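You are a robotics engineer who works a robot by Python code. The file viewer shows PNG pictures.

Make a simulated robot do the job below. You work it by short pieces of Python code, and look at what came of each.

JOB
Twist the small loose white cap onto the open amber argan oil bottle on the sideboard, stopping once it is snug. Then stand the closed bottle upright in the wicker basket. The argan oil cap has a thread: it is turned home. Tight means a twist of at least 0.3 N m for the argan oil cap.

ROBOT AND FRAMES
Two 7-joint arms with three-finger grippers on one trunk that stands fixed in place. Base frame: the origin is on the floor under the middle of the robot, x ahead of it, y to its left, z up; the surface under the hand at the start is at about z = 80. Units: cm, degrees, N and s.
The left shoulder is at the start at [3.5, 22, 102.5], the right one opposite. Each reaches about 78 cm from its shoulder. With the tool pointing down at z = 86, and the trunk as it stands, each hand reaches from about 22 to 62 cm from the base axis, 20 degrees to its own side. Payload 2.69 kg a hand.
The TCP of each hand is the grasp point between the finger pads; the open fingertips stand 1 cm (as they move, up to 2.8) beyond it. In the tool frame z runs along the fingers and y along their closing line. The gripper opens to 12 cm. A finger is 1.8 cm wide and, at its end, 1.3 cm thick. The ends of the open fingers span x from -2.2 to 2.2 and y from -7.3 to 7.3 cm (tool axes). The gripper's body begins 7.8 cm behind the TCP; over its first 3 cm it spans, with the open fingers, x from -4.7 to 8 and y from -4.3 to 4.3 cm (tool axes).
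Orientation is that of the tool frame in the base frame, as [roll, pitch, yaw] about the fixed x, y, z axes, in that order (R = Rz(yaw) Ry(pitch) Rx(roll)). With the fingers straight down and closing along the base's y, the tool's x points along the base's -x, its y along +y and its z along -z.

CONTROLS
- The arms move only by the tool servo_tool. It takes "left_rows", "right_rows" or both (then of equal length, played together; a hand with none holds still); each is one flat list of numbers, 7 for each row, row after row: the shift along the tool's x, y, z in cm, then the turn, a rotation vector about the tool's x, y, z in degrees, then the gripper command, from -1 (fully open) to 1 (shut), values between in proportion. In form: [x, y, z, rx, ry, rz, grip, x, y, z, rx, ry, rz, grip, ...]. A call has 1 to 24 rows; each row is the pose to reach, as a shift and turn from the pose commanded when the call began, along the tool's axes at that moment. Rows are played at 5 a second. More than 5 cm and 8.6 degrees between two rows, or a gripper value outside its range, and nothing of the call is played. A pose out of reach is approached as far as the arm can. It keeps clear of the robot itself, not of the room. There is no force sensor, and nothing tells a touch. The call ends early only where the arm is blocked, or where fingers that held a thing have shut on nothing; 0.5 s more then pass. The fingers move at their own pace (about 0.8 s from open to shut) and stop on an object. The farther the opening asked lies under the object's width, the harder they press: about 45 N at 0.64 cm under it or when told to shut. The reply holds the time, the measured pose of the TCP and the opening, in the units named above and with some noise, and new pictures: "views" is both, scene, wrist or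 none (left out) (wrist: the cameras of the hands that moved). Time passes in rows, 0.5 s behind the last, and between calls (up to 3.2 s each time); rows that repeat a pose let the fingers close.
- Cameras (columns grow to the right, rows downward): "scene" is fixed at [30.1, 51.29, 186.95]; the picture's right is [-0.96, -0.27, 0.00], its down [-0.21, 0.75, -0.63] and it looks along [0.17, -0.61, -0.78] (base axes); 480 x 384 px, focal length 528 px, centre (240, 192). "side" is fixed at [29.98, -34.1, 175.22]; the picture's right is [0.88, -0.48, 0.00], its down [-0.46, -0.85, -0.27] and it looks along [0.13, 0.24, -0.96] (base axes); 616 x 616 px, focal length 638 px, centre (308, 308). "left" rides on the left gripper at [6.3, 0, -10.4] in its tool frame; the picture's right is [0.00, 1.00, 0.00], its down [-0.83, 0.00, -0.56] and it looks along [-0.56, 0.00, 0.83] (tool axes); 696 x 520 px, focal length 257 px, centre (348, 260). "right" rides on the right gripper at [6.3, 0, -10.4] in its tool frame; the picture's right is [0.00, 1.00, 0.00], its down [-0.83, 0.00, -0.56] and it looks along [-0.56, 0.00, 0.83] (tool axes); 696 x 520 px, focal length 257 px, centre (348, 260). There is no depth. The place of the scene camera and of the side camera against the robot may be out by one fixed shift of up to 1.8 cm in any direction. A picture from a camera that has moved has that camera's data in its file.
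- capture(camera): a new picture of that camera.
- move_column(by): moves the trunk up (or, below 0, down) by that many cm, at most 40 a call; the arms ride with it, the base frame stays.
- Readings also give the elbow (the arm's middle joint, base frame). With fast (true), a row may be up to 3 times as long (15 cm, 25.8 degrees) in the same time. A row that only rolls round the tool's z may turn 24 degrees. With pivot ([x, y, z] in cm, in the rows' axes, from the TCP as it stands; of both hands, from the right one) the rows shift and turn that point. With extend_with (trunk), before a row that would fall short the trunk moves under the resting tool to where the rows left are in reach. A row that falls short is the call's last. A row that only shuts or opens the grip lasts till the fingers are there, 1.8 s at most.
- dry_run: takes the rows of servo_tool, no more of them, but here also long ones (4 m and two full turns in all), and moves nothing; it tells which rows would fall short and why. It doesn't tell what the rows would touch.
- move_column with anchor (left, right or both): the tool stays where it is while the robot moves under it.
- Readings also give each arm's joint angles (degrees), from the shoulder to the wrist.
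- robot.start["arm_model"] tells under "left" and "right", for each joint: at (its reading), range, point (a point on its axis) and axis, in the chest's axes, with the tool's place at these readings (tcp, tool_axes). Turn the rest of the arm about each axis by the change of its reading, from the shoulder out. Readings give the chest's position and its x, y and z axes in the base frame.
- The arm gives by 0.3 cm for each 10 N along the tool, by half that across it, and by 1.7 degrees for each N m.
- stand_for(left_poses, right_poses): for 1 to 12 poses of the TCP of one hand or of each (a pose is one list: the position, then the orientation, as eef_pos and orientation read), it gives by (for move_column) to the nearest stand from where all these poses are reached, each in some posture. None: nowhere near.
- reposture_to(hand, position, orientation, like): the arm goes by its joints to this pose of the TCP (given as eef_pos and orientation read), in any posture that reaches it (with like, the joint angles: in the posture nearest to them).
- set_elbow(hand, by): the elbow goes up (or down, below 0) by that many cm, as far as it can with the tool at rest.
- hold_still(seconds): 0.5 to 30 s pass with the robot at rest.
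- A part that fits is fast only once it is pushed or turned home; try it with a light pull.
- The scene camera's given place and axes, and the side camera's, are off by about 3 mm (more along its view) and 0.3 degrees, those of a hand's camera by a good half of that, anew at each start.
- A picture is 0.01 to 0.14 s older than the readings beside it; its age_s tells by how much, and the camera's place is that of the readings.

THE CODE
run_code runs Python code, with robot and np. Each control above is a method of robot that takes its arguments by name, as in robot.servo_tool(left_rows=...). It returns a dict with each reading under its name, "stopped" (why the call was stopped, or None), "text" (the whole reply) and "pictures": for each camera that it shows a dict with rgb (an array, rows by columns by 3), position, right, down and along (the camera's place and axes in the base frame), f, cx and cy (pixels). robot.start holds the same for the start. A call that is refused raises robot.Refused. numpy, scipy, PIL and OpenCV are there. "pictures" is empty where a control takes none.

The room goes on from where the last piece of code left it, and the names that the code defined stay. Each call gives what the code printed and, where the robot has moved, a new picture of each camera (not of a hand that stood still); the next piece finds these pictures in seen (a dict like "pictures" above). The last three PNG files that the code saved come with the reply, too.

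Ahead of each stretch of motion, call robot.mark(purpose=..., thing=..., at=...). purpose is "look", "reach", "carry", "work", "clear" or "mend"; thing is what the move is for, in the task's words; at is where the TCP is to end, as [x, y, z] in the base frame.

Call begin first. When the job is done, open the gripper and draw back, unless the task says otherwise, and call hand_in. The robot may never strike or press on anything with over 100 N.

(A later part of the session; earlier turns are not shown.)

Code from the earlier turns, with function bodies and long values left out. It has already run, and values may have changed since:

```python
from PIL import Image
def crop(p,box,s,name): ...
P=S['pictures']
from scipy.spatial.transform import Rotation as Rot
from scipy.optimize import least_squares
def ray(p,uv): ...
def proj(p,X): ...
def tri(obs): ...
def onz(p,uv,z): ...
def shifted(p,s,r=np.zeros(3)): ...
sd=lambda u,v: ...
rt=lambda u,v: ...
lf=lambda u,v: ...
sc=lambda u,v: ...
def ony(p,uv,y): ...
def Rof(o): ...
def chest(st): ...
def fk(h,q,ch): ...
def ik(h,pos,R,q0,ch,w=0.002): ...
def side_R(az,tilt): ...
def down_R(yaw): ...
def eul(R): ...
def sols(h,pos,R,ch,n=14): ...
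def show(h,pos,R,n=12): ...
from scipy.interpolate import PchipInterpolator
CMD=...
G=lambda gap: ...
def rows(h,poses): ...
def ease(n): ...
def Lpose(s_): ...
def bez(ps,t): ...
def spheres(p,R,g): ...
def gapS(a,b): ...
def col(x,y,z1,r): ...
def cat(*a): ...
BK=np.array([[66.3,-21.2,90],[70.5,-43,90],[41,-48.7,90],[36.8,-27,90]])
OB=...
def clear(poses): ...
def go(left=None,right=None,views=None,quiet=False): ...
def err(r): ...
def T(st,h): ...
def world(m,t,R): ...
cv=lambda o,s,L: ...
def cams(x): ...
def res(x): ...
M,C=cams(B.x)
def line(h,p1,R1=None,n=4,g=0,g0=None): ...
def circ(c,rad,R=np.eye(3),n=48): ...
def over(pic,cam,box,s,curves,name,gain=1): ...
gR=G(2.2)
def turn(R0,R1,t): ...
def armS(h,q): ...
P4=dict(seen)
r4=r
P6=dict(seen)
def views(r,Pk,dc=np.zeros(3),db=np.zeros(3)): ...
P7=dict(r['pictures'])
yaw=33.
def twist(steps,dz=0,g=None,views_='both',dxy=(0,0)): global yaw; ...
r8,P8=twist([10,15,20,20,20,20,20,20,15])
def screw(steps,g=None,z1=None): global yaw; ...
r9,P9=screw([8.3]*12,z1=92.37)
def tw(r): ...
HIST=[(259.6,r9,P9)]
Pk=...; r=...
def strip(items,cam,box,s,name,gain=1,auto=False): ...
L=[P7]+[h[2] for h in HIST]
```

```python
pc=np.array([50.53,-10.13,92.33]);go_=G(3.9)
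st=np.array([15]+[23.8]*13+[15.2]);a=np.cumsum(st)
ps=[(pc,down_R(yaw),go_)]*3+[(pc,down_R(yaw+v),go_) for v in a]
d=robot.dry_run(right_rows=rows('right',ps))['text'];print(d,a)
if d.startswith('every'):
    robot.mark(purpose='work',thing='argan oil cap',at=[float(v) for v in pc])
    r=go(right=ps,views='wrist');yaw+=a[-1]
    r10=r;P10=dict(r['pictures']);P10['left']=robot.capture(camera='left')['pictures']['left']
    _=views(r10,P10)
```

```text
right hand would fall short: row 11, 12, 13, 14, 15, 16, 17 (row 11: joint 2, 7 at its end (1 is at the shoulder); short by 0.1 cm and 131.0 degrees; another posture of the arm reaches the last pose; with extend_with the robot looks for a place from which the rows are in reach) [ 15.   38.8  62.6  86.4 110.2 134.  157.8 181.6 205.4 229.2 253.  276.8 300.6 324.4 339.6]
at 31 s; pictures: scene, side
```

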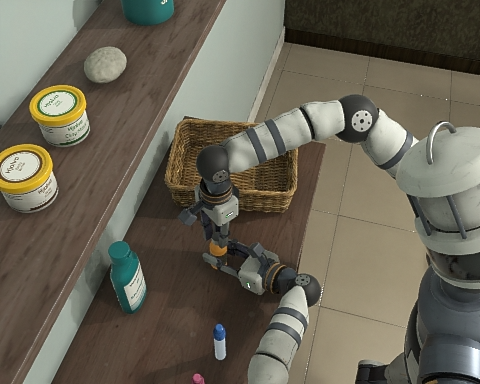

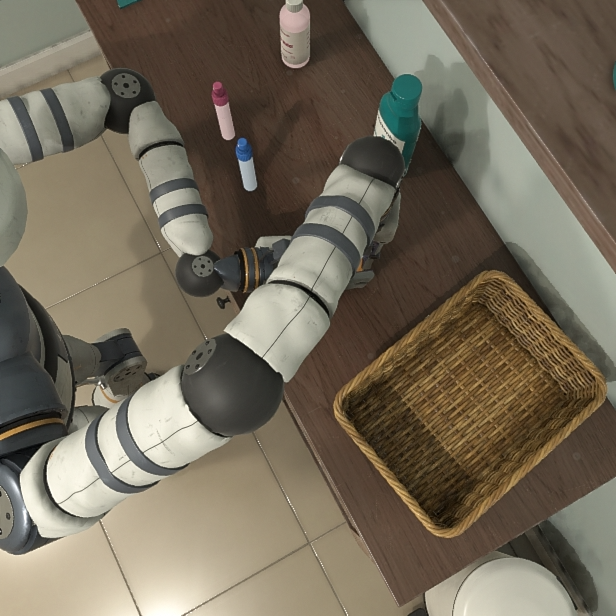

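```python
def rows(h,poses):
    p0,R0=CMD[h];out=[];prev=np.zeros(3)
    for p,R,g in poses:
        v=np.degrees(Rot.from_matrix(R0.T@R).as_rotvec());n_=np.linalg.norm(v)
        if n_>1e-6: v=min([v,v*(n_-360)/n_],key=lambda u:np.linalg.norm(u-prev))
        prev=v;out+=list(R0.T@(np.array(p)-p0))+list(v)+[g]
    return [round(float(v),5) for v in out]
d=robot.dry_run(right_rows=rows('right',ps))['text'];print(d)
if d.startswith('every'):
    robot.mark(purpose='work',thing='argan oil cap',at=[float(v) for v in pc])
    r=go(right=ps,views='wrist');yaw+=a[-1]
    r10=r;P10=dict(r['pictures']);P10['left']=robot.capture(camera='left')['pictures']['left']
    _=views(r10,P10)
```

```text
every row is in reach
time: 36.0
left_eef_pos: [49.92, -9.87, 84.66]
left_orientation: [-179.9, -75.2, -19.9]
left_finger_gap: 3.71
left_joint angles: [95.2, 9.3, 79.5, 106.5, -3.7, 78.2, 95.2]
left_elbow: [31.75, 24.19, 94.85]
right_eef_pos: [50.46, -10.13, 92.36]
right_orientation: [179.9, 0.0, 33.2]
right_finger_gap: 3.9
right_joint angles: [127.8, 17.9, 82.3, 67.1, -73.2, -95.1, -164.5]
right_elbow: [30.85, -28.12, 111.2]
right joints allow a turn about the tool's z of: [360.0, -10.0]
trunk travel left (down, up): [-39.1, 4.7]
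chest position: [1.71, 0.01, 103.13]
chest axes: [[0.9434, 0.0, -0.3317], [0.0, 1.0, 0.0], [0.3317, 0.0, 0.9434]]
left err [ 0.01 -0.03  0.1 ] [-0.04 -0.2   0.2 ] gap 3.71
right err [-0.07  0.    0.03] [-0.08 -0.05  0.2 ] gap 3.9
mouth [ 50.39 -10.02  90.45] cap bottom [ 50.46 -10.13  89.28]
at 36 s; pictures: scene, right, side, a.png, b.png
```

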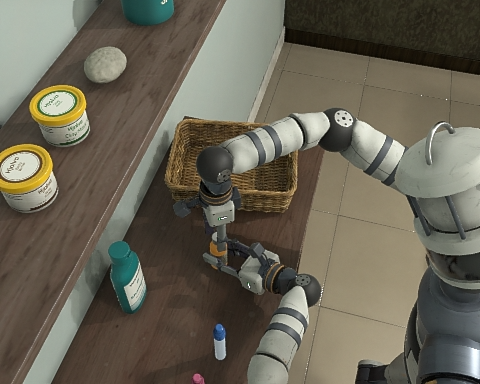

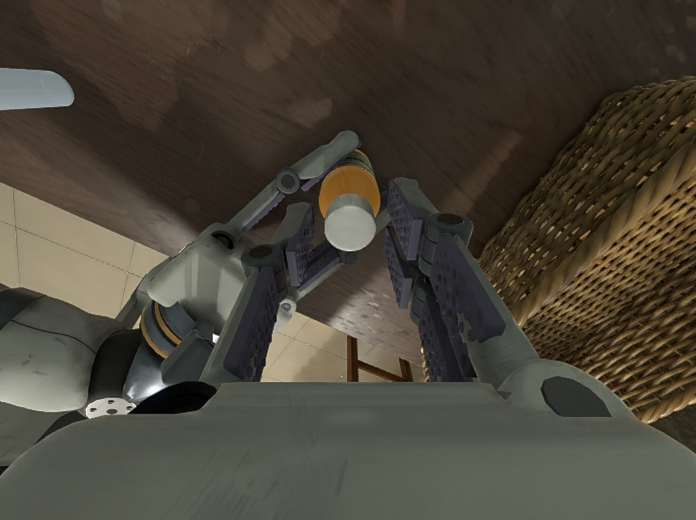

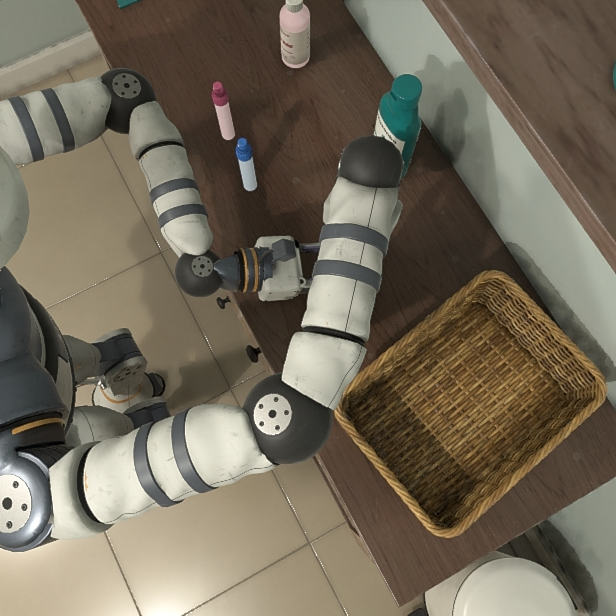

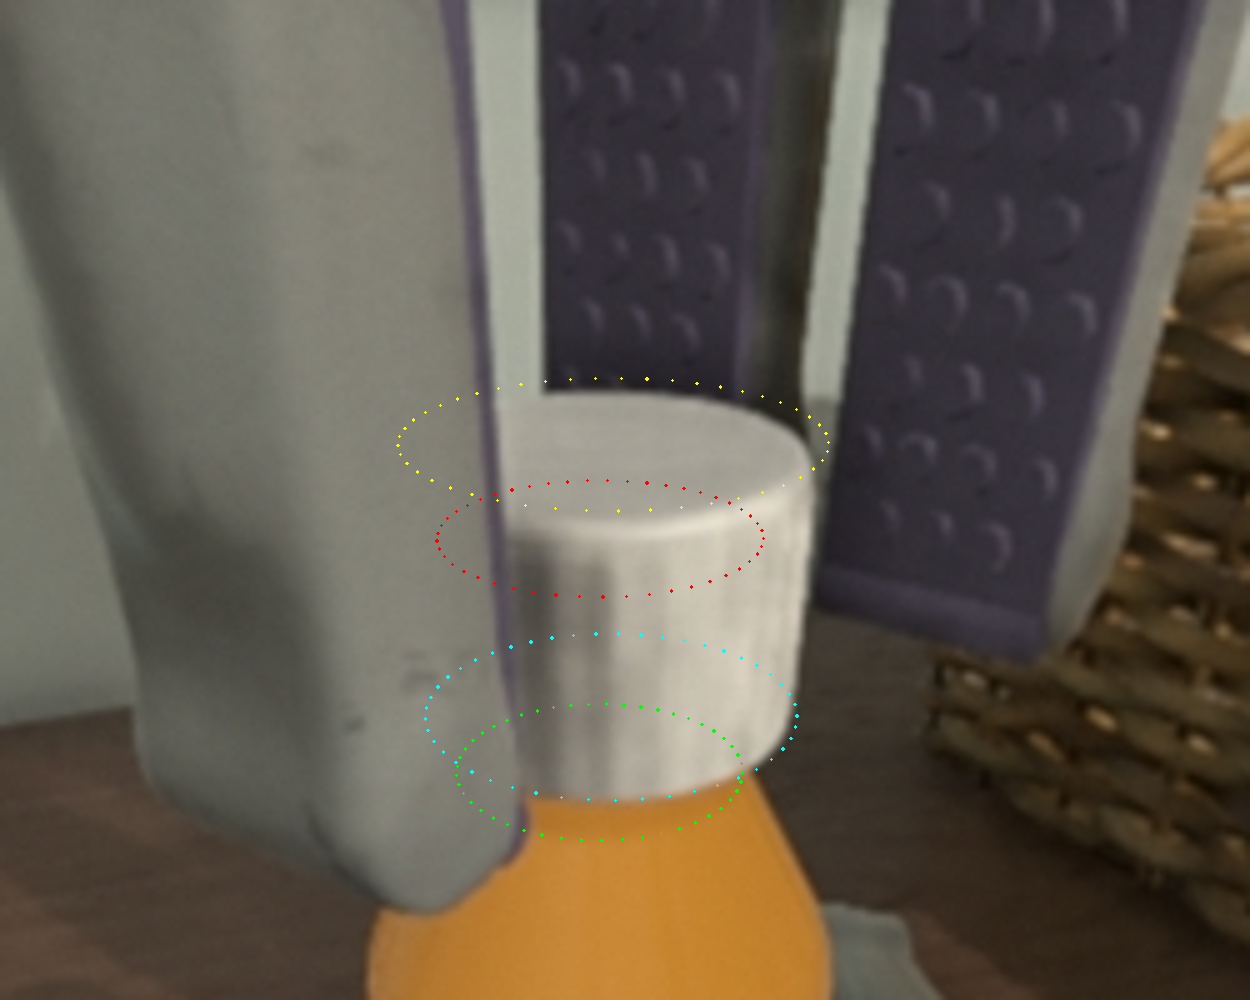

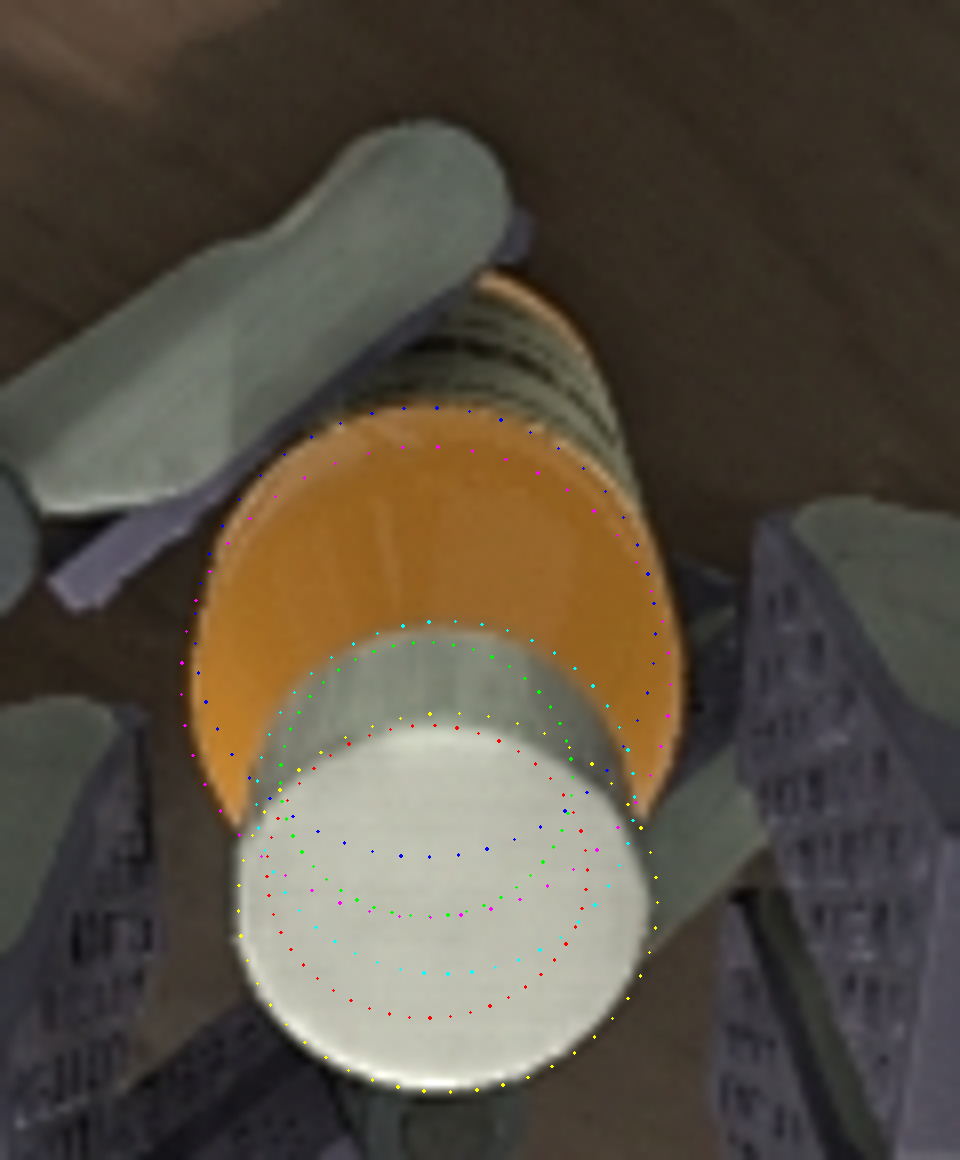

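```python
import cv2
def gray(p):
    g=cv2.cvtColor(np.asarray(p['rgb']).astype(np.uint8),cv2.COLOR_RGB2GRAY).astype(np.float32)
    g=cv2.GaussianBlur(g,(0,0),.8);return np.clip(128+160*(g/(cv2.GaussianBlur(g,(0,0),6)+4)-1),0,255).astype(np.uint8)
g0=gray(P10['left']);tl0,Rl0=T(r10,'left');c0=world(M['left'],tl0,Rl0)
def onplane(p,uv,a,nv):
    o,d=ray(p,uv);return o+d*((np.array(a)-o)@nv)/(d@nv)
nb=np.cross(BK[0]-BK[3],[0.2,-1,-10.]);nf=np.cross(BK[1]-BK[2],[0,1,-10.])
regs=[([(8,20),(70,25),(145,180),(80,205),(8,150)],lambda uv:onplane(c0,uv,[64,0,0],np.array([1.,0,0]))),
([(480,75),(688,125),(688,270),(480,170)],lambda uv:onplane(c0,uv,BK[0],nb)),
([(560,25),(688,35),(688,65),(560,45)],lambda uv:onplane(c0,uv,BK[1],nf))]
F=[];X=[]
for poly,fn in regs:
    m=np.zeros(g0.shape,np.uint8);cv2.fillPoly(m,[np.array(poly)],255)
    f=cv2.goodFeaturesToTrack(g0,60,.08,6,mask=m).reshape(-1,2);F+=list(f);X+=[fn(u+.5) for u in f]
F=np.array(F,np.float32);X=np.array(X)
def motion(pic):
    f1,st,_=cv2.calcOpticalFlowPyrLK(g0,gray(pic),F,None,winSize=(17,17),maxLevel=1);ok=st.ravel()>0
    fun=lambda x:(proj(world(M['left'],tl0+x[:3],Rot.from_rotvec(np.radians(x[3:])).as_matrix()@Rl0),X[ok])-f1[ok]-.5).ravel()
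    s=least_squares(fun,np.zeros(6),loss='soft_l1',f_scale=.2);return s.x,np.median(np.abs(s.fun))
for nm,Pk in [('P6',P6),('P7',P7),('P8',P8)]+[(h[0],h[2]) for h in HIST]:print(nm,*motion(Pk['left']))
```

```text
P6 [ 0.01 -0.01  0.01  0.01  0.01  0.  ] 0.030071233987314372
P7 [ 0.02  0.02  0.    0.03  0.12 -0.01] 0.07966690149430633
P8 [-0.07 -0.03  0.01  0.2  -0.12 -0.14] 0.11977343732331747
259.6 [ 0.14  0.   -0.    0.2   0.17  0.02] 0.09406971495860716
279.59999999999997 [ 0.12 -0.    0.    0.18  0.07 -0.  ] 0.09313964539074959
299.59999999999997 [ 0.1  -0.    0.01  0.22  0.02 -0.02] 0.07998554755079113
319.59999999999997 [ 0.08 -0.02  0.01  0.18  0.04 -0.08] 0.08402352626339393
339.59999999999997 [ 0.06 -0.02 -0.    0.05 -0.02  0.  ] 0.06509415742316094
at 36 s; pictures: none, as the robot has not moved
```

```python
cc=np.array([50.57,-10.10]);ecc=np.array([0.07,0.02,0]);base=339.6+33
robot.mark(purpose='work',thing='argan oil cap',at=[50.57,-10.1,92.1])
p_=np.r_[cc,92.33]-down_R(yaw)@ecc
r=go(right=[(p_,down_R(yaw),G(3.2)),(p_,down_R(yaw),gR)],quiet=True)
H2=[]
for i in range(11):
    r,Pk=screw([8,8,8,8],z1=CMD['right'][0][2]-32*.33/360);H2.append((base-yaw,r,Pk));mv,q_=motion(Pk['left']);print('TOTAL',base-yaw,'give',np.round(tw(r),2),'vision',mv,round(q_,2))
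    if mv[5]<-0.25 or r['stopped'] or r['right_joint angles'][6]>140:break
_=views(r,Pk)
```

```text
left err [ 0.04 -0.04  0.1 ] [ 0.   -0.21  0.29] gap 3.71
right err [-0.04  0.01  0.03] [-0.08 -0.05  0.2 ] gap 2.59
left err [ 0.01 -0.04  0.1 ] [-0.04 -0.41  0.19] gap 3.71
right err [-0.1   0.07  0.13] [ 0.1  0.  -0.2] gap 2.59
turned 31.999999999999886 [50.4, -10.01, 92.43] [-179.9, 0.0, 0.8] [128.1, 17.9, 81.8, 67.2, -72.7, -94.7, -132.1] [49.92, -9.88, 84.66] [-179.6, -75.4, -20.2] [95.2, 9.3, 79.5, 106.5, -3.7, 78.2, 95.1] [350.0, -40.0]
TOTAL 371.5999999999999 give [-0.2  -0.09] vision [-0.   -0.01 -0.    0.02 -0.06 -0.06] 0.05
left err [ 0.   -0.04  0.1 ] [-0.04 -0.41  0.19] gap 3.71
right err [-0.1   0.08  0.13] [ 0.09 -0.05 -0.2 ] gap 2.59
turned 63.999999999999886 [50.42, -9.97, 92.4] [-179.9, 0.0, -31.2] [129.8, 17.6, 78.5, 67.2, -70.2, -92.9, -100.8] [49.91, -9.88, 84.66] [-179.6, -75.4, -20.2] [95.2, 9.3, 79.5, 106.5, -3.8, 78.2, 95.2] [320.0, -70.0]
TOTAL 403.5999999999999 give [-0.2  -0.09] vision [-0.01 -0.01  0.    0.04 -0.08 -0.04] 0.06
left err [ 0.02 -0.06  0.1 ] [-0.07 -0.19 -0.1 ] gap 3.71
right err [-0.06  0.05 -0.08] [ 0.04  0.13 -0.2 ] gap 2.59
turned 95.99999999999989 [50.5, -9.98, 92.16] [179.9, 0.1, -63.2] [130.7, 17.1, 76.0, 66.5, -68.1, -91.6, -69.6] [49.93, -9.9, 84.66] [-180.0, -75.2, -20.1] [95.0, 9.3, 79.4, 106.3, -3.7, 78.0, 95.3] [290.0, -100.0]
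TOTAL 435.5999999999999 give [-0.2  0.2] vision [ 0.01 -0.03 -0.    0.02  0.01 -0.06] 0.06
left err [ 0.   -0.04  0.1 ] [-0.08 -0.29 -0.1 ] gap 3.71
right err [-0.09  0.06 -0.07] [ 0.1  -0.01 -0.  ] gap 2.59
turned 127.99999999999989 [50.51, -9.97, 92.14] [-180.0, 0.1, -95.0] [132.5, 16.7, 72.9, 66.8, -65.6, -89.9, -38.3] [49.91, -9.88, 84.66] [-179.9, -75.3, -20.2] [95.1, 9.3, 79.4, 106.4, -3.8, 78.1, 95.3] [250.0, -130.0]
TOTAL 467.5999999999999 give [-0.   0.2] vision [-0.01 -0.01  0.01 -0.02 -0.08 -0.04] 0.06
left err [-0.03 -0.04  0.1 ] [-0.04 -0.2  -0.1 ] gap 3.71
right err [-0.11  0.06 -0.07] [ 0.22 -0.04 -0.4 ] gap 2.59
turned 159.9999999999999 [50.52, -10.0, 92.11] [179.9, 0.2, -127.4] [134.7, 16.1, 69.0, 66.7, -62.2, -88.0, -7.1] [49.88, -9.88, 84.66] [-179.9, -75.2, -20.2] [95.2, 9.3, 79.5, 106.6, -3.7, 78.3, 95.2] [220.0, -170.0]
TOTAL 499.5999999999999 give [-0.4  0.2] vision [-0.05 -0.    0.01  0.05 -0.17 -0.05] 0.06
left err [-0.02 -0.03  0.1 ] [-0.17 -0.15 -0.49] gap 3.71
right err [-0.17  0.02  0.11] [ 0.13 -0.06  0.1 ] gap 2.53
turned 191.9999999999999 [50.47, -10.07, 92.26] [179.9, 0.1, -158.9] [136.6, 15.5, 65.1, 67.3, -59.3, -85.8, 23.6] [49.89, -9.87, 84.66] [179.6, -75.2, -20.1] [95.2, 9.7, 79.5, 106.7, -3.6, 77.5, 95.2] [190.0, -200.0]
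TOTAL 531.5999999999999 give [0.1  0.59] vision [-0.04  0.01  0.01 -0.07  0.2  -0.59] 0.09
mouth [ 50.37 -10.01  90.45] cap bottom [ 50.47 -10.06  89.18]
at 45 s; pictures: scene, right, side, a.png, b.png
```

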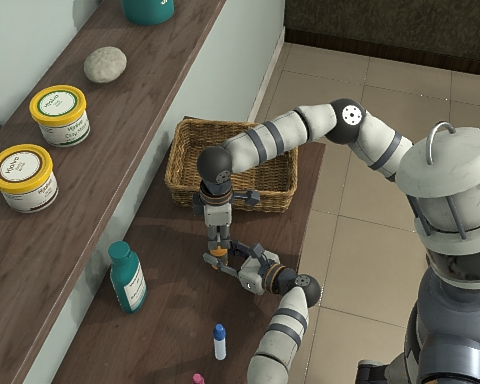

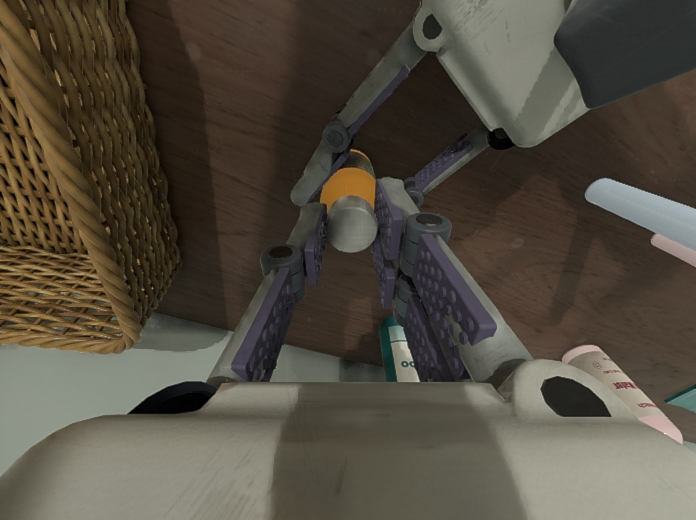

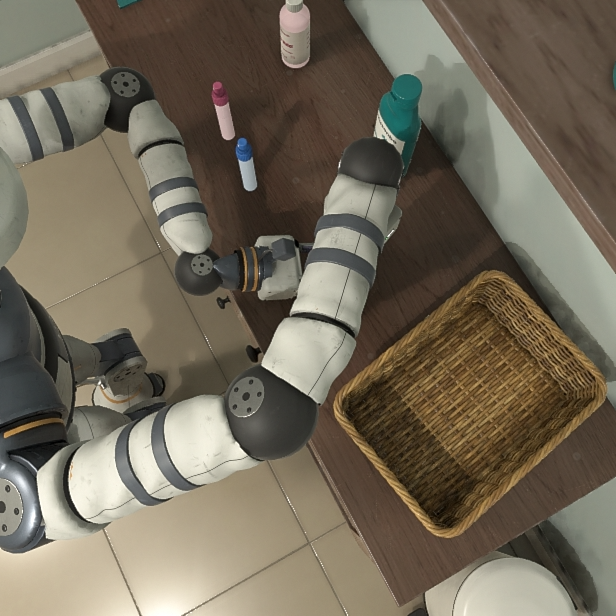

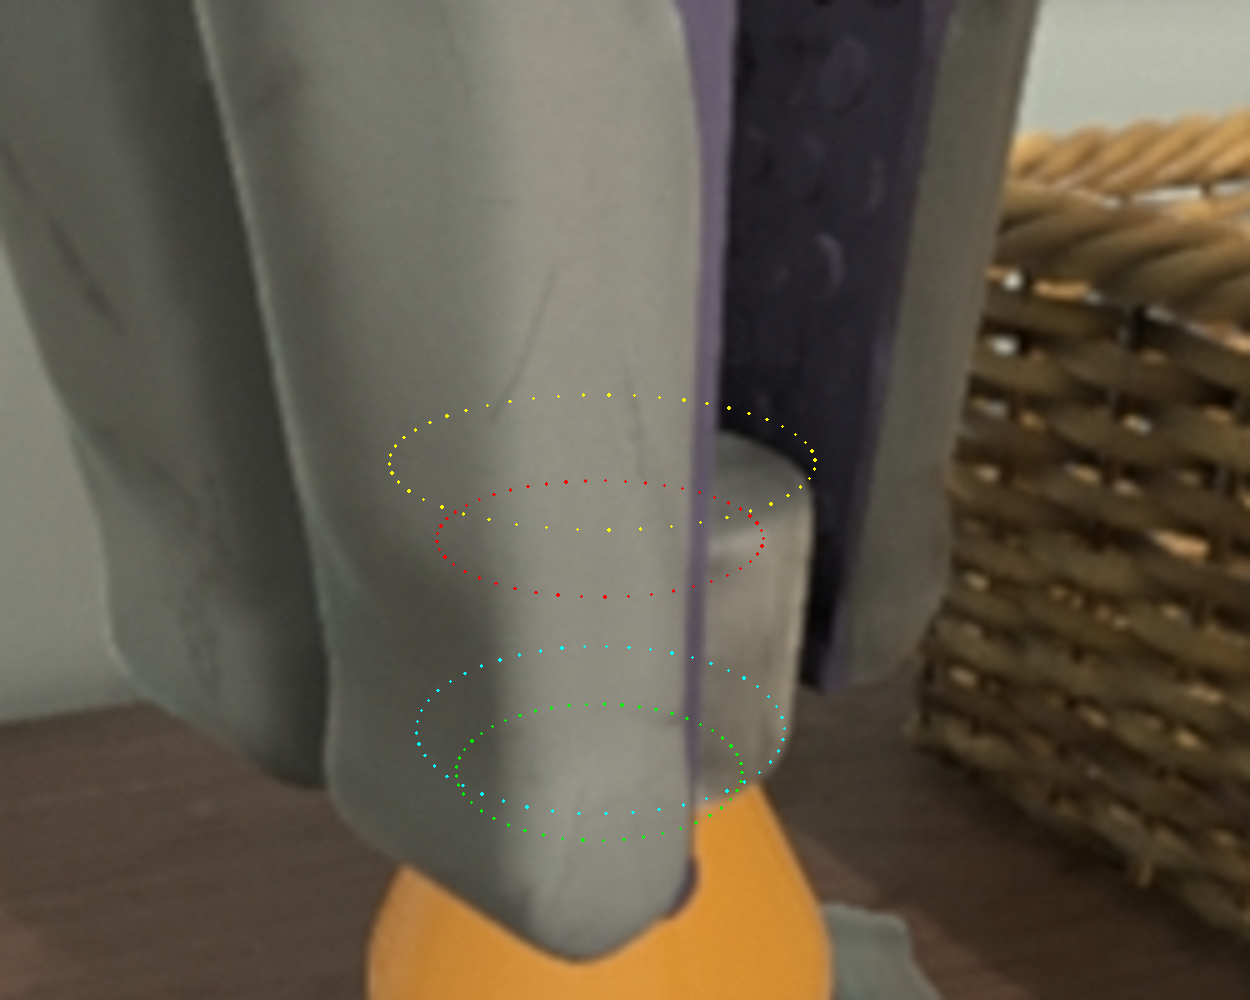

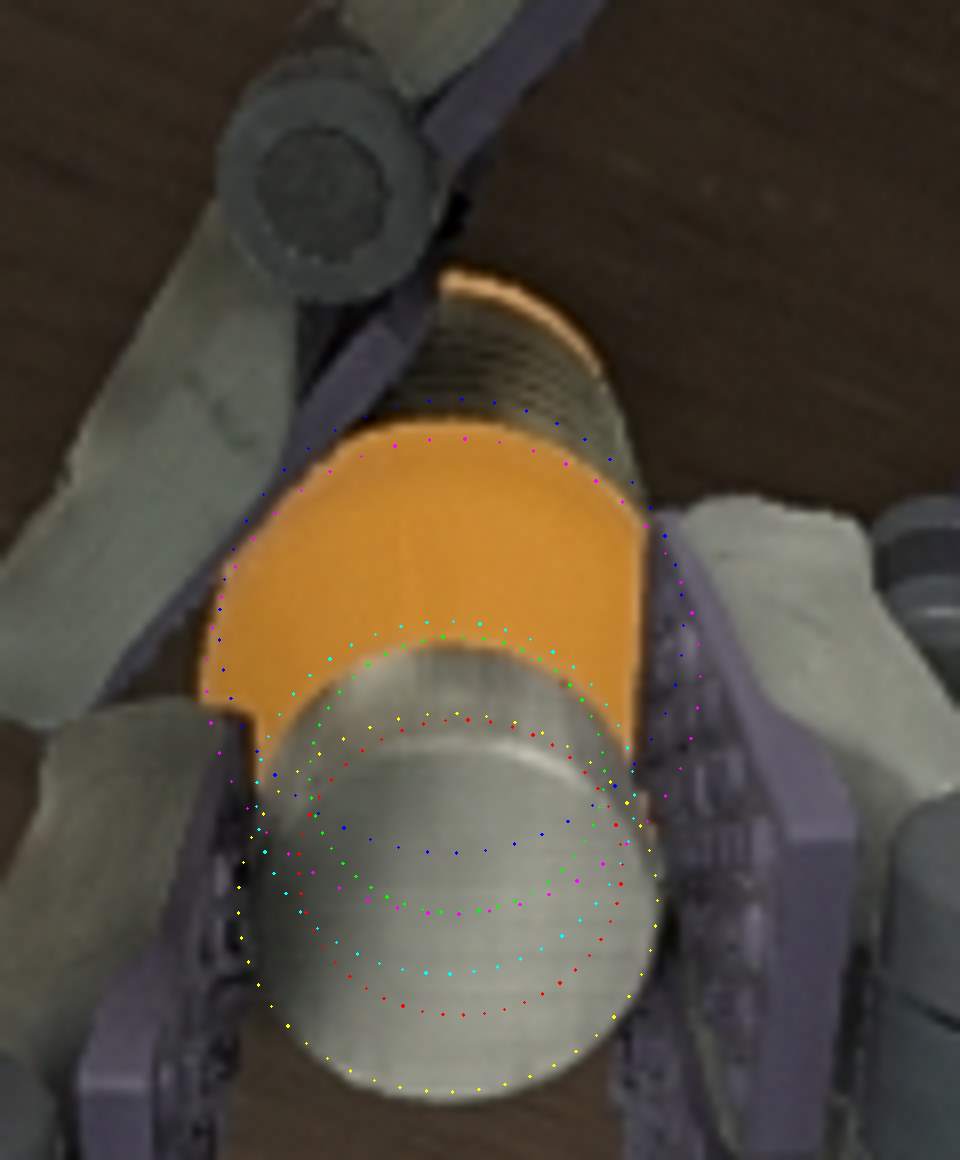

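```python
gR=G(1.88)
robot.mark(purpose='work',thing='argan oil cap',at=[float(v) for v in CMD['right'][0]])
r=go(right=[(CMD['right'][0],CMD['right'][1],gR)],quiet=True)
print(motion(robot.capture(camera='left')['pictures']['left']))
for i in range(3):
    r,Pk=screw([2,2],z1=CMD['right'][0][2]);H2.append((base-yaw,r,Pk));mv,q_=motion(Pk['left']);print('TOTAL',base-yaw,'give',np.round(tw(r),2),'vision',mv,round(q_,2))
    if mv[5]<-0.8 or r['stopped']:break
L=[P10]+[h[2] for h in H2[4:]]
strip(L,'left',(295,55,415,185),4,'a.png')
strip(L,'left',(295,220,415,325),4,'b.png')
strip(L,'right',(320,185,382,255),8,'c.png',auto=True)
```

```text
left err [-0.03 -0.03  0.1 ] [-0.15 -0.26 -0.19] gap 3.71
right err [-0.19  0.03  0.1 ] [ 0.07 -0.19  0.3 ] gap 2.53
(array([-0.05,  0.01,  0.  , -0.08,  0.06, -0.39]), np.float64(0.07629889428417869))
left err [-0.01 -0.03  0.11] [-0.01  0.11 -0.39] gap 3.71
right err [-0.14  0.03  0.11] [0.  0.  0.6] gap 2.53
turned 195.9999999999999 [50.5, -10.07, 92.26] [180.0, 0.0, -162.4] [136.9, 15.3, 64.4, 67.0, -58.6, -85.5, 26.8] [49.9, -9.87, 84.67] [179.8, -74.9, -20.2] [95.3, 9.7, 79.5, 106.7, -3.5, 77.3, 95.1] [190.0, -200.0]
TOTAL 535.5999999999999 give [0.6  0.49] vision [-0.02  0.01  0.01 -0.    0.21 -0.63] 0.09
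left err [ 0.09 -0.02  0.13] [-0.14 -0.16 -0.59] gap 3.71
right err [-0.19  0.01 -0.04] [ 0.14 -0.17  0.5 ] gap 2.53
turned 199.9999999999999 [50.45, -10.09, 92.11] [179.9, 0.2, -166.5] [136.2, 15.7, 65.4, 67.4, -59.7, -85.7, 31.3] [50.0, -9.86, 84.69] [179.7, -75.2, -20.3] [95.0, 9.7, 79.3, 106.6, -3.9, 77.3, 95.4] [180.0, -210.0]
TOTAL 539.5999999999999 give [0.5  0.69] vision [-0.06 -0.    0.01 -0.02  0.13 -0.74] 0.1
left err [ 0.06 -0.01  0.12] [-0.24 -0.13 -0.48] gap 3.61
right err [-0.16  0.04 -0.04] [ 0.02 -0.1   0.6 ] gap 2.53
turned 203.9999999999999 [50.48, -10.07, 92.11] [180.0, 0.1, -170.4] [136.6, 15.4, 64.7, 67.1, -59.1, -85.6, 34.9] [49.97, -9.85, 84.68] [179.3, -75.2, -19.8] [95.0, 9.8, 79.3, 106.7, -4.0, 77.3, 95.4] [180.0, -210.0]
TOTAL 543.5999999999999 give [0.6  0.58] vision [-0.1   0.    0.01 -0.17  0.15 -0.79] 0.08
at 48 s; pictures: scene, right, side, a.png, b.png, c.png
```

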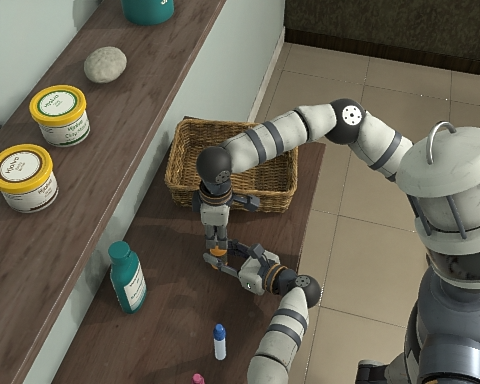

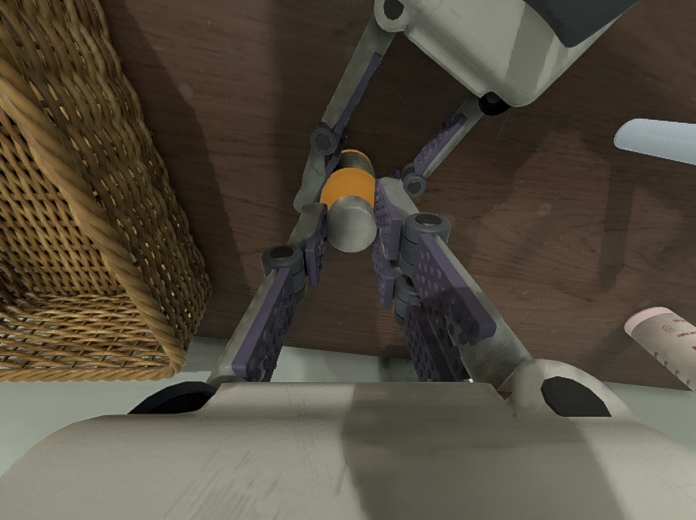

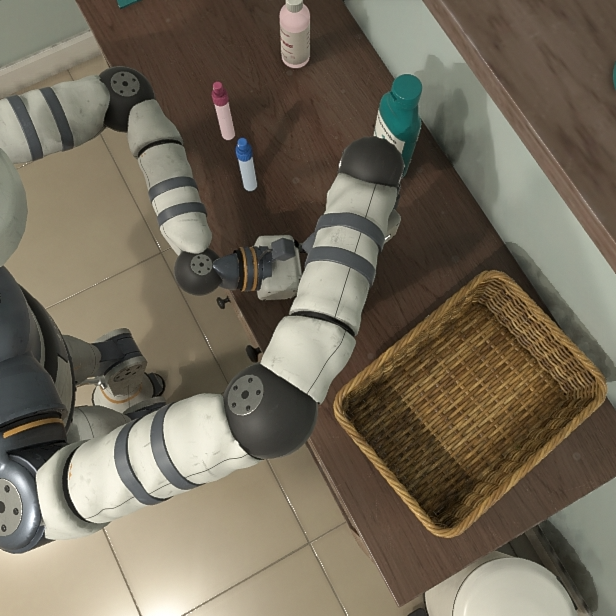

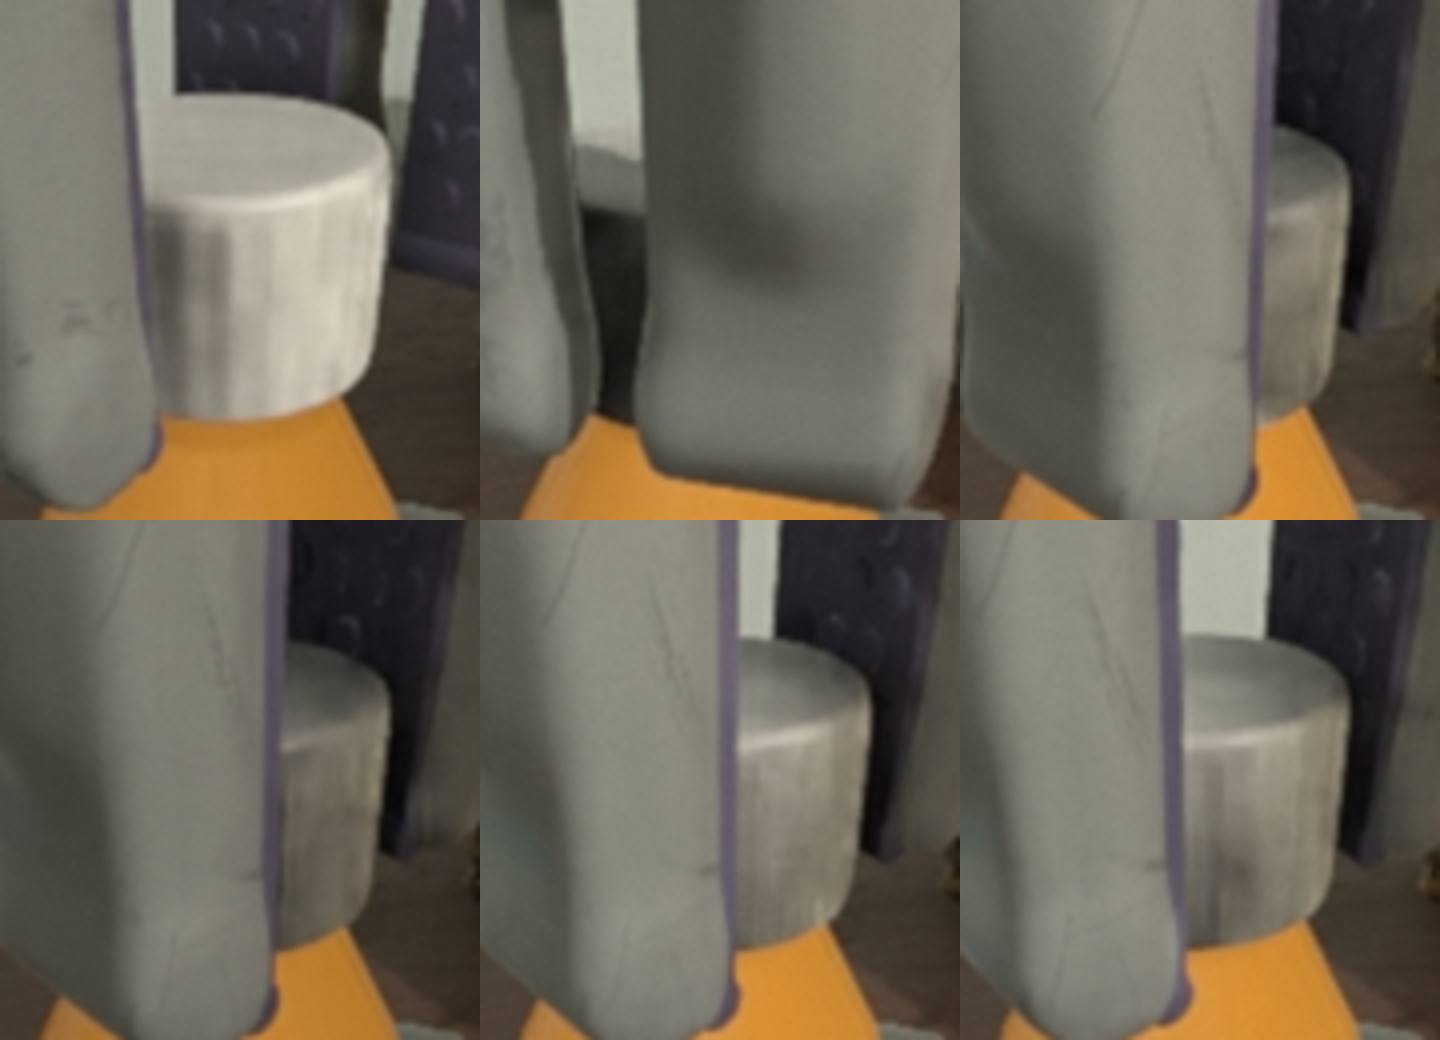

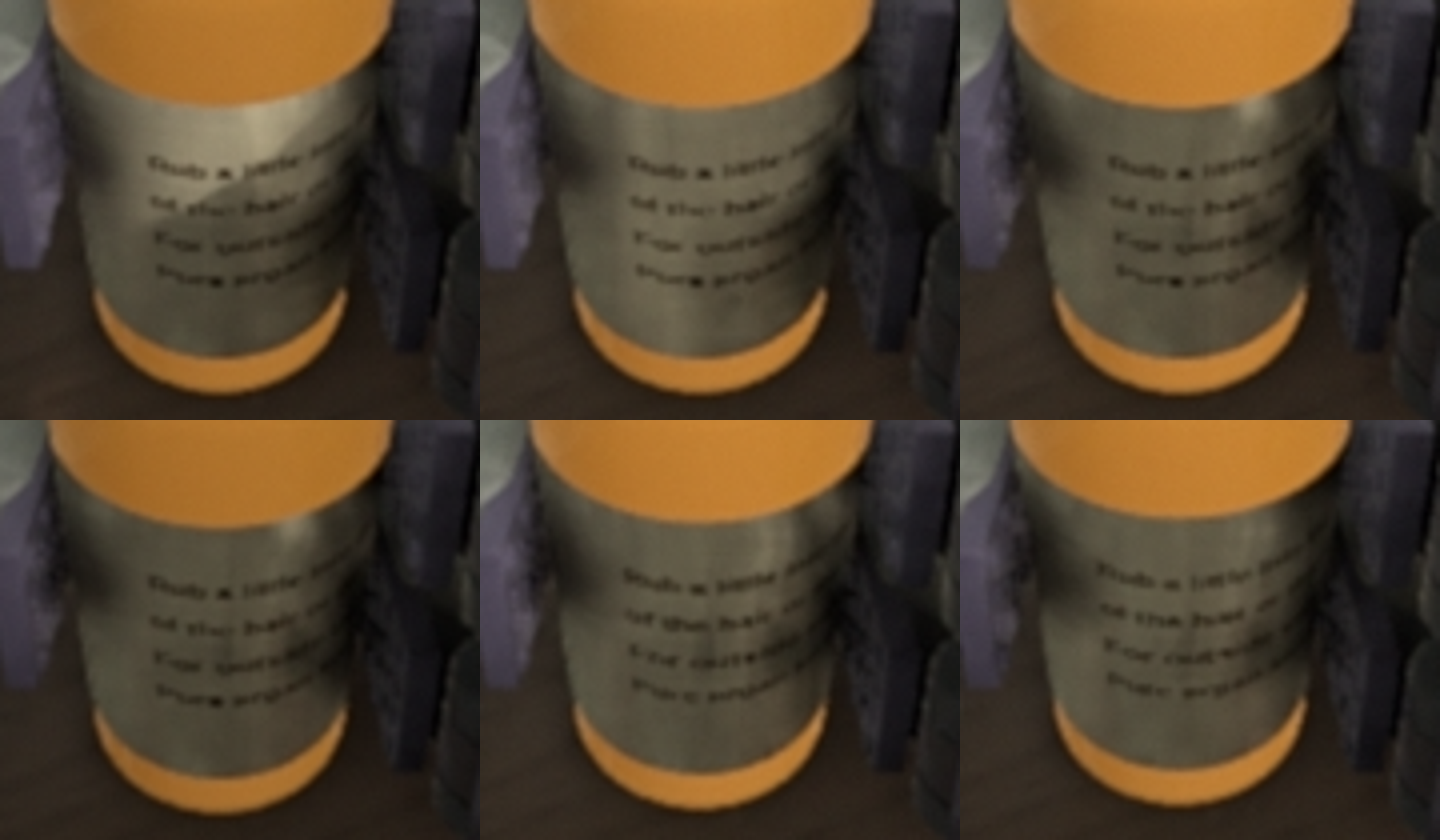

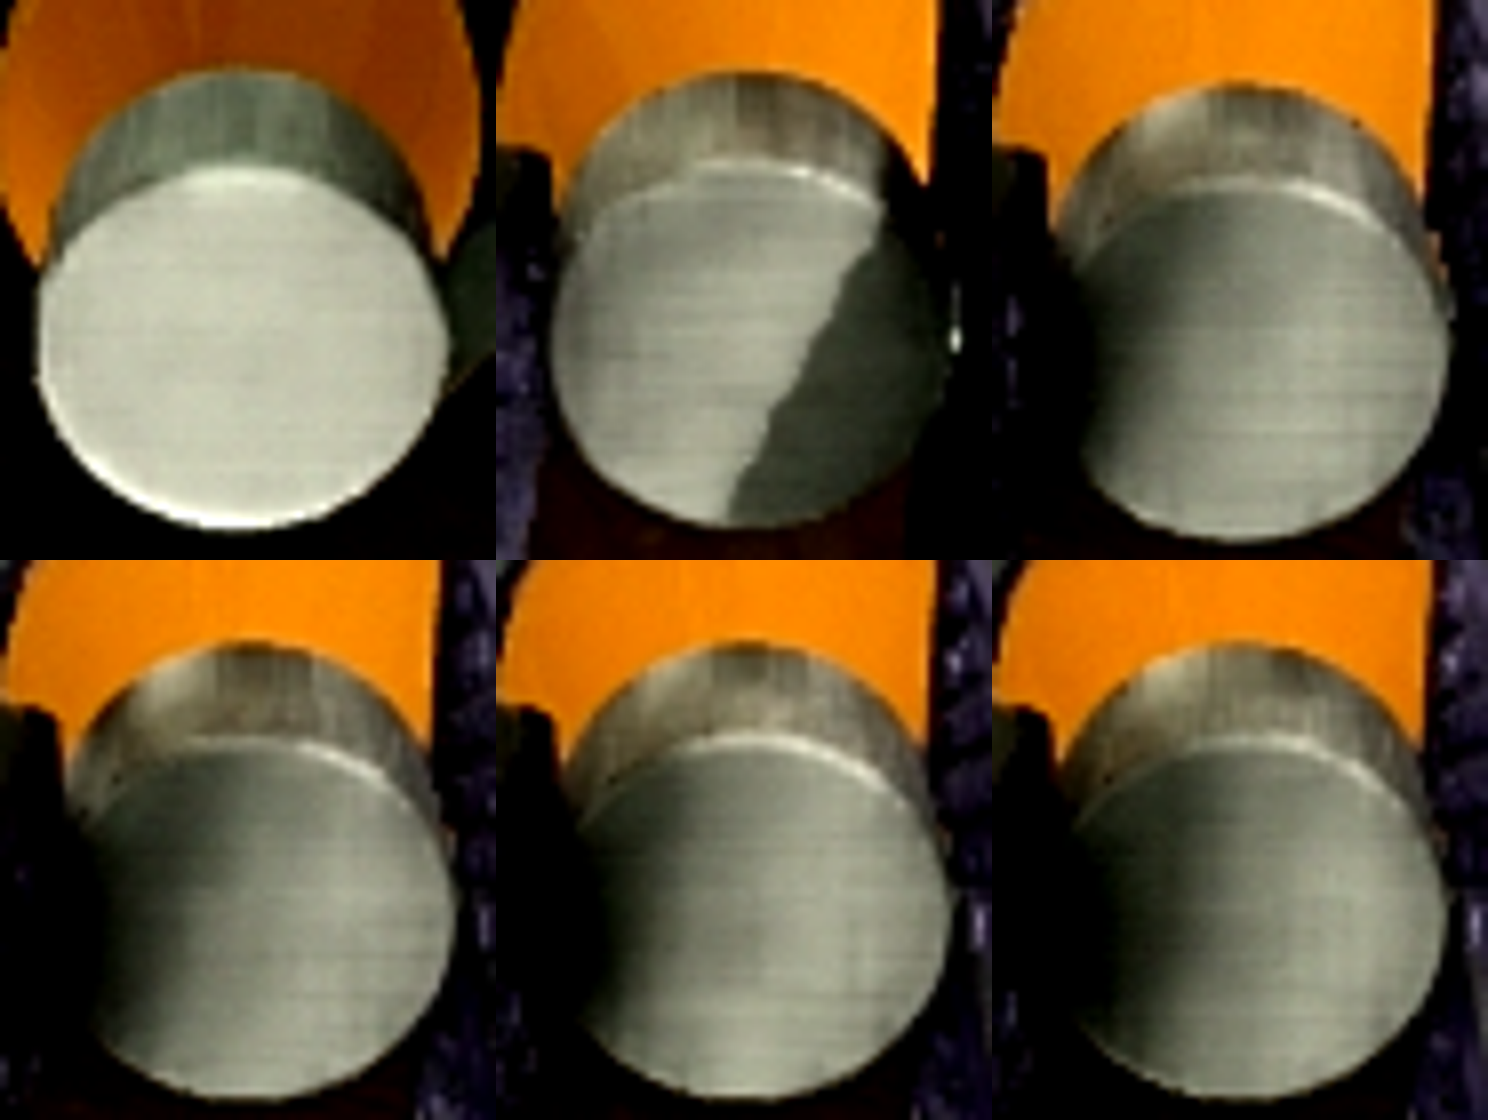

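```python
r11=r
c4r=world(M['right'],*T(r4,'right'))
def ortho(pic,cam,z,xs,ys):
    Xg=np.stack(np.meshgrid(xs,ys)+[np.full((len(ys),len(xs)),z)],-1) if isinstance(np.meshgrid(xs,ys),list) else np.stack(list(np.meshgrid(xs,ys))+[np.full((len(ys),len(xs)),z)],-1)
    uv=(proj(cam,Xg)-.5).astype(np.float32)
    g=cv2.cvtColor(np.asarray(pic['rgb']).astype(np.uint8),cv2.COLOR_RGB2GRAY).astype(np.float32)
    o=np.log(cv2.remap(g,uv[...,0],uv[...,1],cv2.INTER_CUBIC).clip(1)+5);return cv2.GaussianBlur(o,(0,0),1)-cv2.GaussianBlur(o,(0,0),12)
xs=np.arange(46,63,.1);ys=np.arange(-42,-28,.1)
for z in np.arange(79.8,82.3,.3):
    A=ortho(P['side'],C['side'],z,xs,ys);out=[]
    for pic,cam in((P4['right'],c4r),(P['right'],C['R0']),(P['scene'],C['scene'])):
        Bm=ortho(pic,cam,z,xs,ys);m=cv2.matchTemplate(A,Bm[20:-30,20:-20],cv2.TM_CCOEFF_NORMED);_,mx,_,loc=cv2.minMaxLoc(m);out.append((round(mx,2),(loc[0]-20)/10,(loc[1]-20)/10))
    print(round(z,1),out)
pR,RR=CMD['right'];pL,RL=CMD['left']
DEST=np.array([51.5,-35.]);n=24
backL=pL-RL[:,2]*7+np.array([0,2,4.]);gO=G(7.5)
tL=np.r_[np.zeros(4),ease(8),np.ones(n-12)]
pl=[(bez([pL,pL-RL[:,2]*5.5,backL],t),RL,gO) for t in tL]
way=np.array([pR,pR+[0,0,4],pR+[-.5,-.8,9.5],[49.2,-15.5,104.6],[48.8,-23,105.5],[49.6,-31,104.8],[51.1,-34.5,101.5],[*DEST,96.]])
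u=np.r_[0,np.cumsum(np.linalg.norm(np.diff(way,axis=0),axis=1))];f=PchipInterpolator(u/u[-1],way)
tt=np.arange(1,19)/18;tR=np.r_[np.zeros(6),0.25*tt+0.75*(3*tt**2-2*tt**3)]
pr=[(f(t),RR,gR) for t in tR]
print([round(float(gapS(spheres(*a),spheres(*b))),1) for a,b in zip(pl,pr)],clear(pl),clear(pr))
bot=lambda p:(np.array([p-[0,0,d] for d in(6,8,10,11)]),np.full(4,2.2))
print('bottle-rim',min(gapS(bot(p[0]),OB['basket']) for p in pr))
print(robot.dry_run(right_rows=rows('right',pr),left_rows=rows('left',pl))['text'])
```

```text
79.8 [(0.69, 0.1, 0.3), (0.76, -0.2, 0.2), (0.53, 0.0, 0.8)]
80.1 [(0.71, 0.0, 0.1), (0.77, -0.1, 0.1), (0.57, -0.1, 0.5)]
80.4 [(0.72, -0.1, -0.1), (0.76, 0.0, 0.0), (0.59, -0.1, 0.3)]
80.7 [(0.72, -0.2, -0.3), (0.74, 0.1, -0.1), (0.63, -0.1, 0.0)]
81.0 [(0.7, -0.3, -0.5), (0.74, 0.3, -0.1), (0.65, -0.1, -0.2)]
81.3 [(0.68, -0.3, -0.7), (0.75, 0.4, -0.2), (0.65, -0.1, -0.5)]
81.6 [(0.65, -0.4, -0.9), (0.74, 0.5, -0.3), (0.67, -0.1, -0.7)]
81.9 [(0.62, -0.5, -1.1), (0.72, 0.6, -0.4), (0.65, -0.1, -0.9)]
82.2 [(0.58, -0.6, -1.3), (0.69, 0.8, -0.4), (0.67, -0.2, -1.2)]
[3.5, 3.5, 3.5, 3.5, 3.3, 3.1, 3.7, 4.7, 5.4, 6.5, 7.6, 8.6, 10.1, 11.6, 13.5, 15.6, 17.8, 20.0, 21.6, 22.5, 22.4, 22.1, 21.9, 21.8] {'blue': 8.7, 'pink': 18.5, 'shampoo': 11.7, 'basket': 8.5} {'blue': 17.5, 'pink': 26.8, 'shampoo': 13.4, 'basket': 8.0}
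bottle-rim 1.5117170875341681
every row is in reach
at 48 s; pictures: scene, side
```

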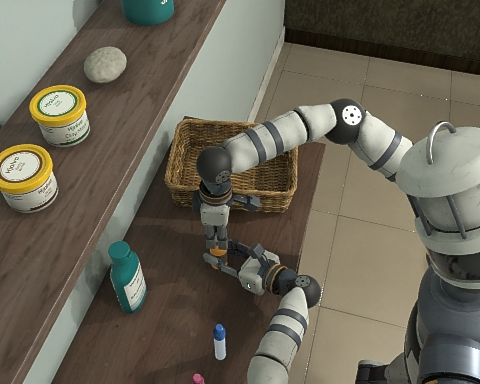

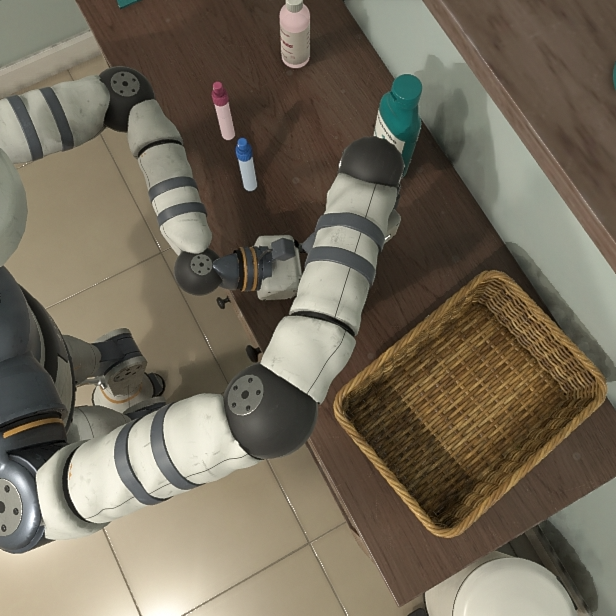

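```python
robot.mark(purpose='clear',thing='closed argan oil bottle',at=[float(v) for v in backL])
pl=[(pL,RL,gO)]+[(bez([pL,pL-RL[:,2]*5.5,backL],t),RL,gO) for t in ease(6)]
r=go(left=pl,quiet=True);r12=r;print(r['right_eef_pos'])
if not r['stopped'] and r['right_finger_gap']>2.3:
    way=np.array([pR,pR+[0,0,4],pR+[-.5,-.8,9.8],[49.2,-15.5,105.2],[48.8,-23,106.1],[49.6,-31,105.3],[51.1,-34.5,101.5],[*DEST,94.5]])
    u=np.r_[0,np.cumsum(np.linalg.norm(np.diff(way,axis=0),axis=1))];f=PchipInterpolator(u/u[-1],way)
    tt=np.arange(1,23)/22;pr=[(f(t),RR,gR) for t in 0.25*tt+0.75*(3*tt**2-2*tt**3)]
    d=robot.dry_run(right_rows=rows('right',pr))['text'];print(d)
    if d.startswith('every'):
        robot.mark(purpose='carry',thing='closed argan oil bottle',at=[51.5,-35,92.8])
        r=go(right=pr)
```

```text
left err [0.11 0.02 0.08] [-0.26 -0.12 -0.07] gap 7.45
right err [-0.18  0.04 -0.04] [ 0.03 -0.2  -0.1 ] gap 2.53
[50.46, -10.07, 92.11]
every row is in reach
time: 55.1
left_eef_pos: [43.66, -5.51, 90.46]
left_orientation: [179.3, -75.3, -19.3]
left_finger_gap: 7.45
left_joint angles: [99.2, 16.2, 83.4, 129.0, 1.4, 93.1, 92.2]
left_elbow: [31.86, 27.32, 97.22]
right_eef_pos: [51.38, -34.99, 94.42]
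right_orientation: [179.9, -0.2, -170.9]
right_finger_gap: 2.53
right_joint angles: [139.7, 39.8, 59.7, 58.8, -65.5, -94.1, 4.6]
right_elbow: [25.09, -38.75, 113.68]
right joints allow a turn about the tool's z of: [170.0, -180.0]
trunk travel left (down, up): [-39.1, 4.7]
chest position: [1.55, -0.01, 103.22]
chest axes: [[0.9439, 0.0, -0.3302], [0.0, 1.0, 0.0001], [0.3302, -0.0001, 0.9439]]
left err [0.11 0.02 0.09] [-0.27 -0.22  0.02] gap 7.45
right err [-0.12  0.01 -0.08] [0.07 0.21 0.1 ] gap 2.53
at 55 s; pictures: scene, right, left, side
```

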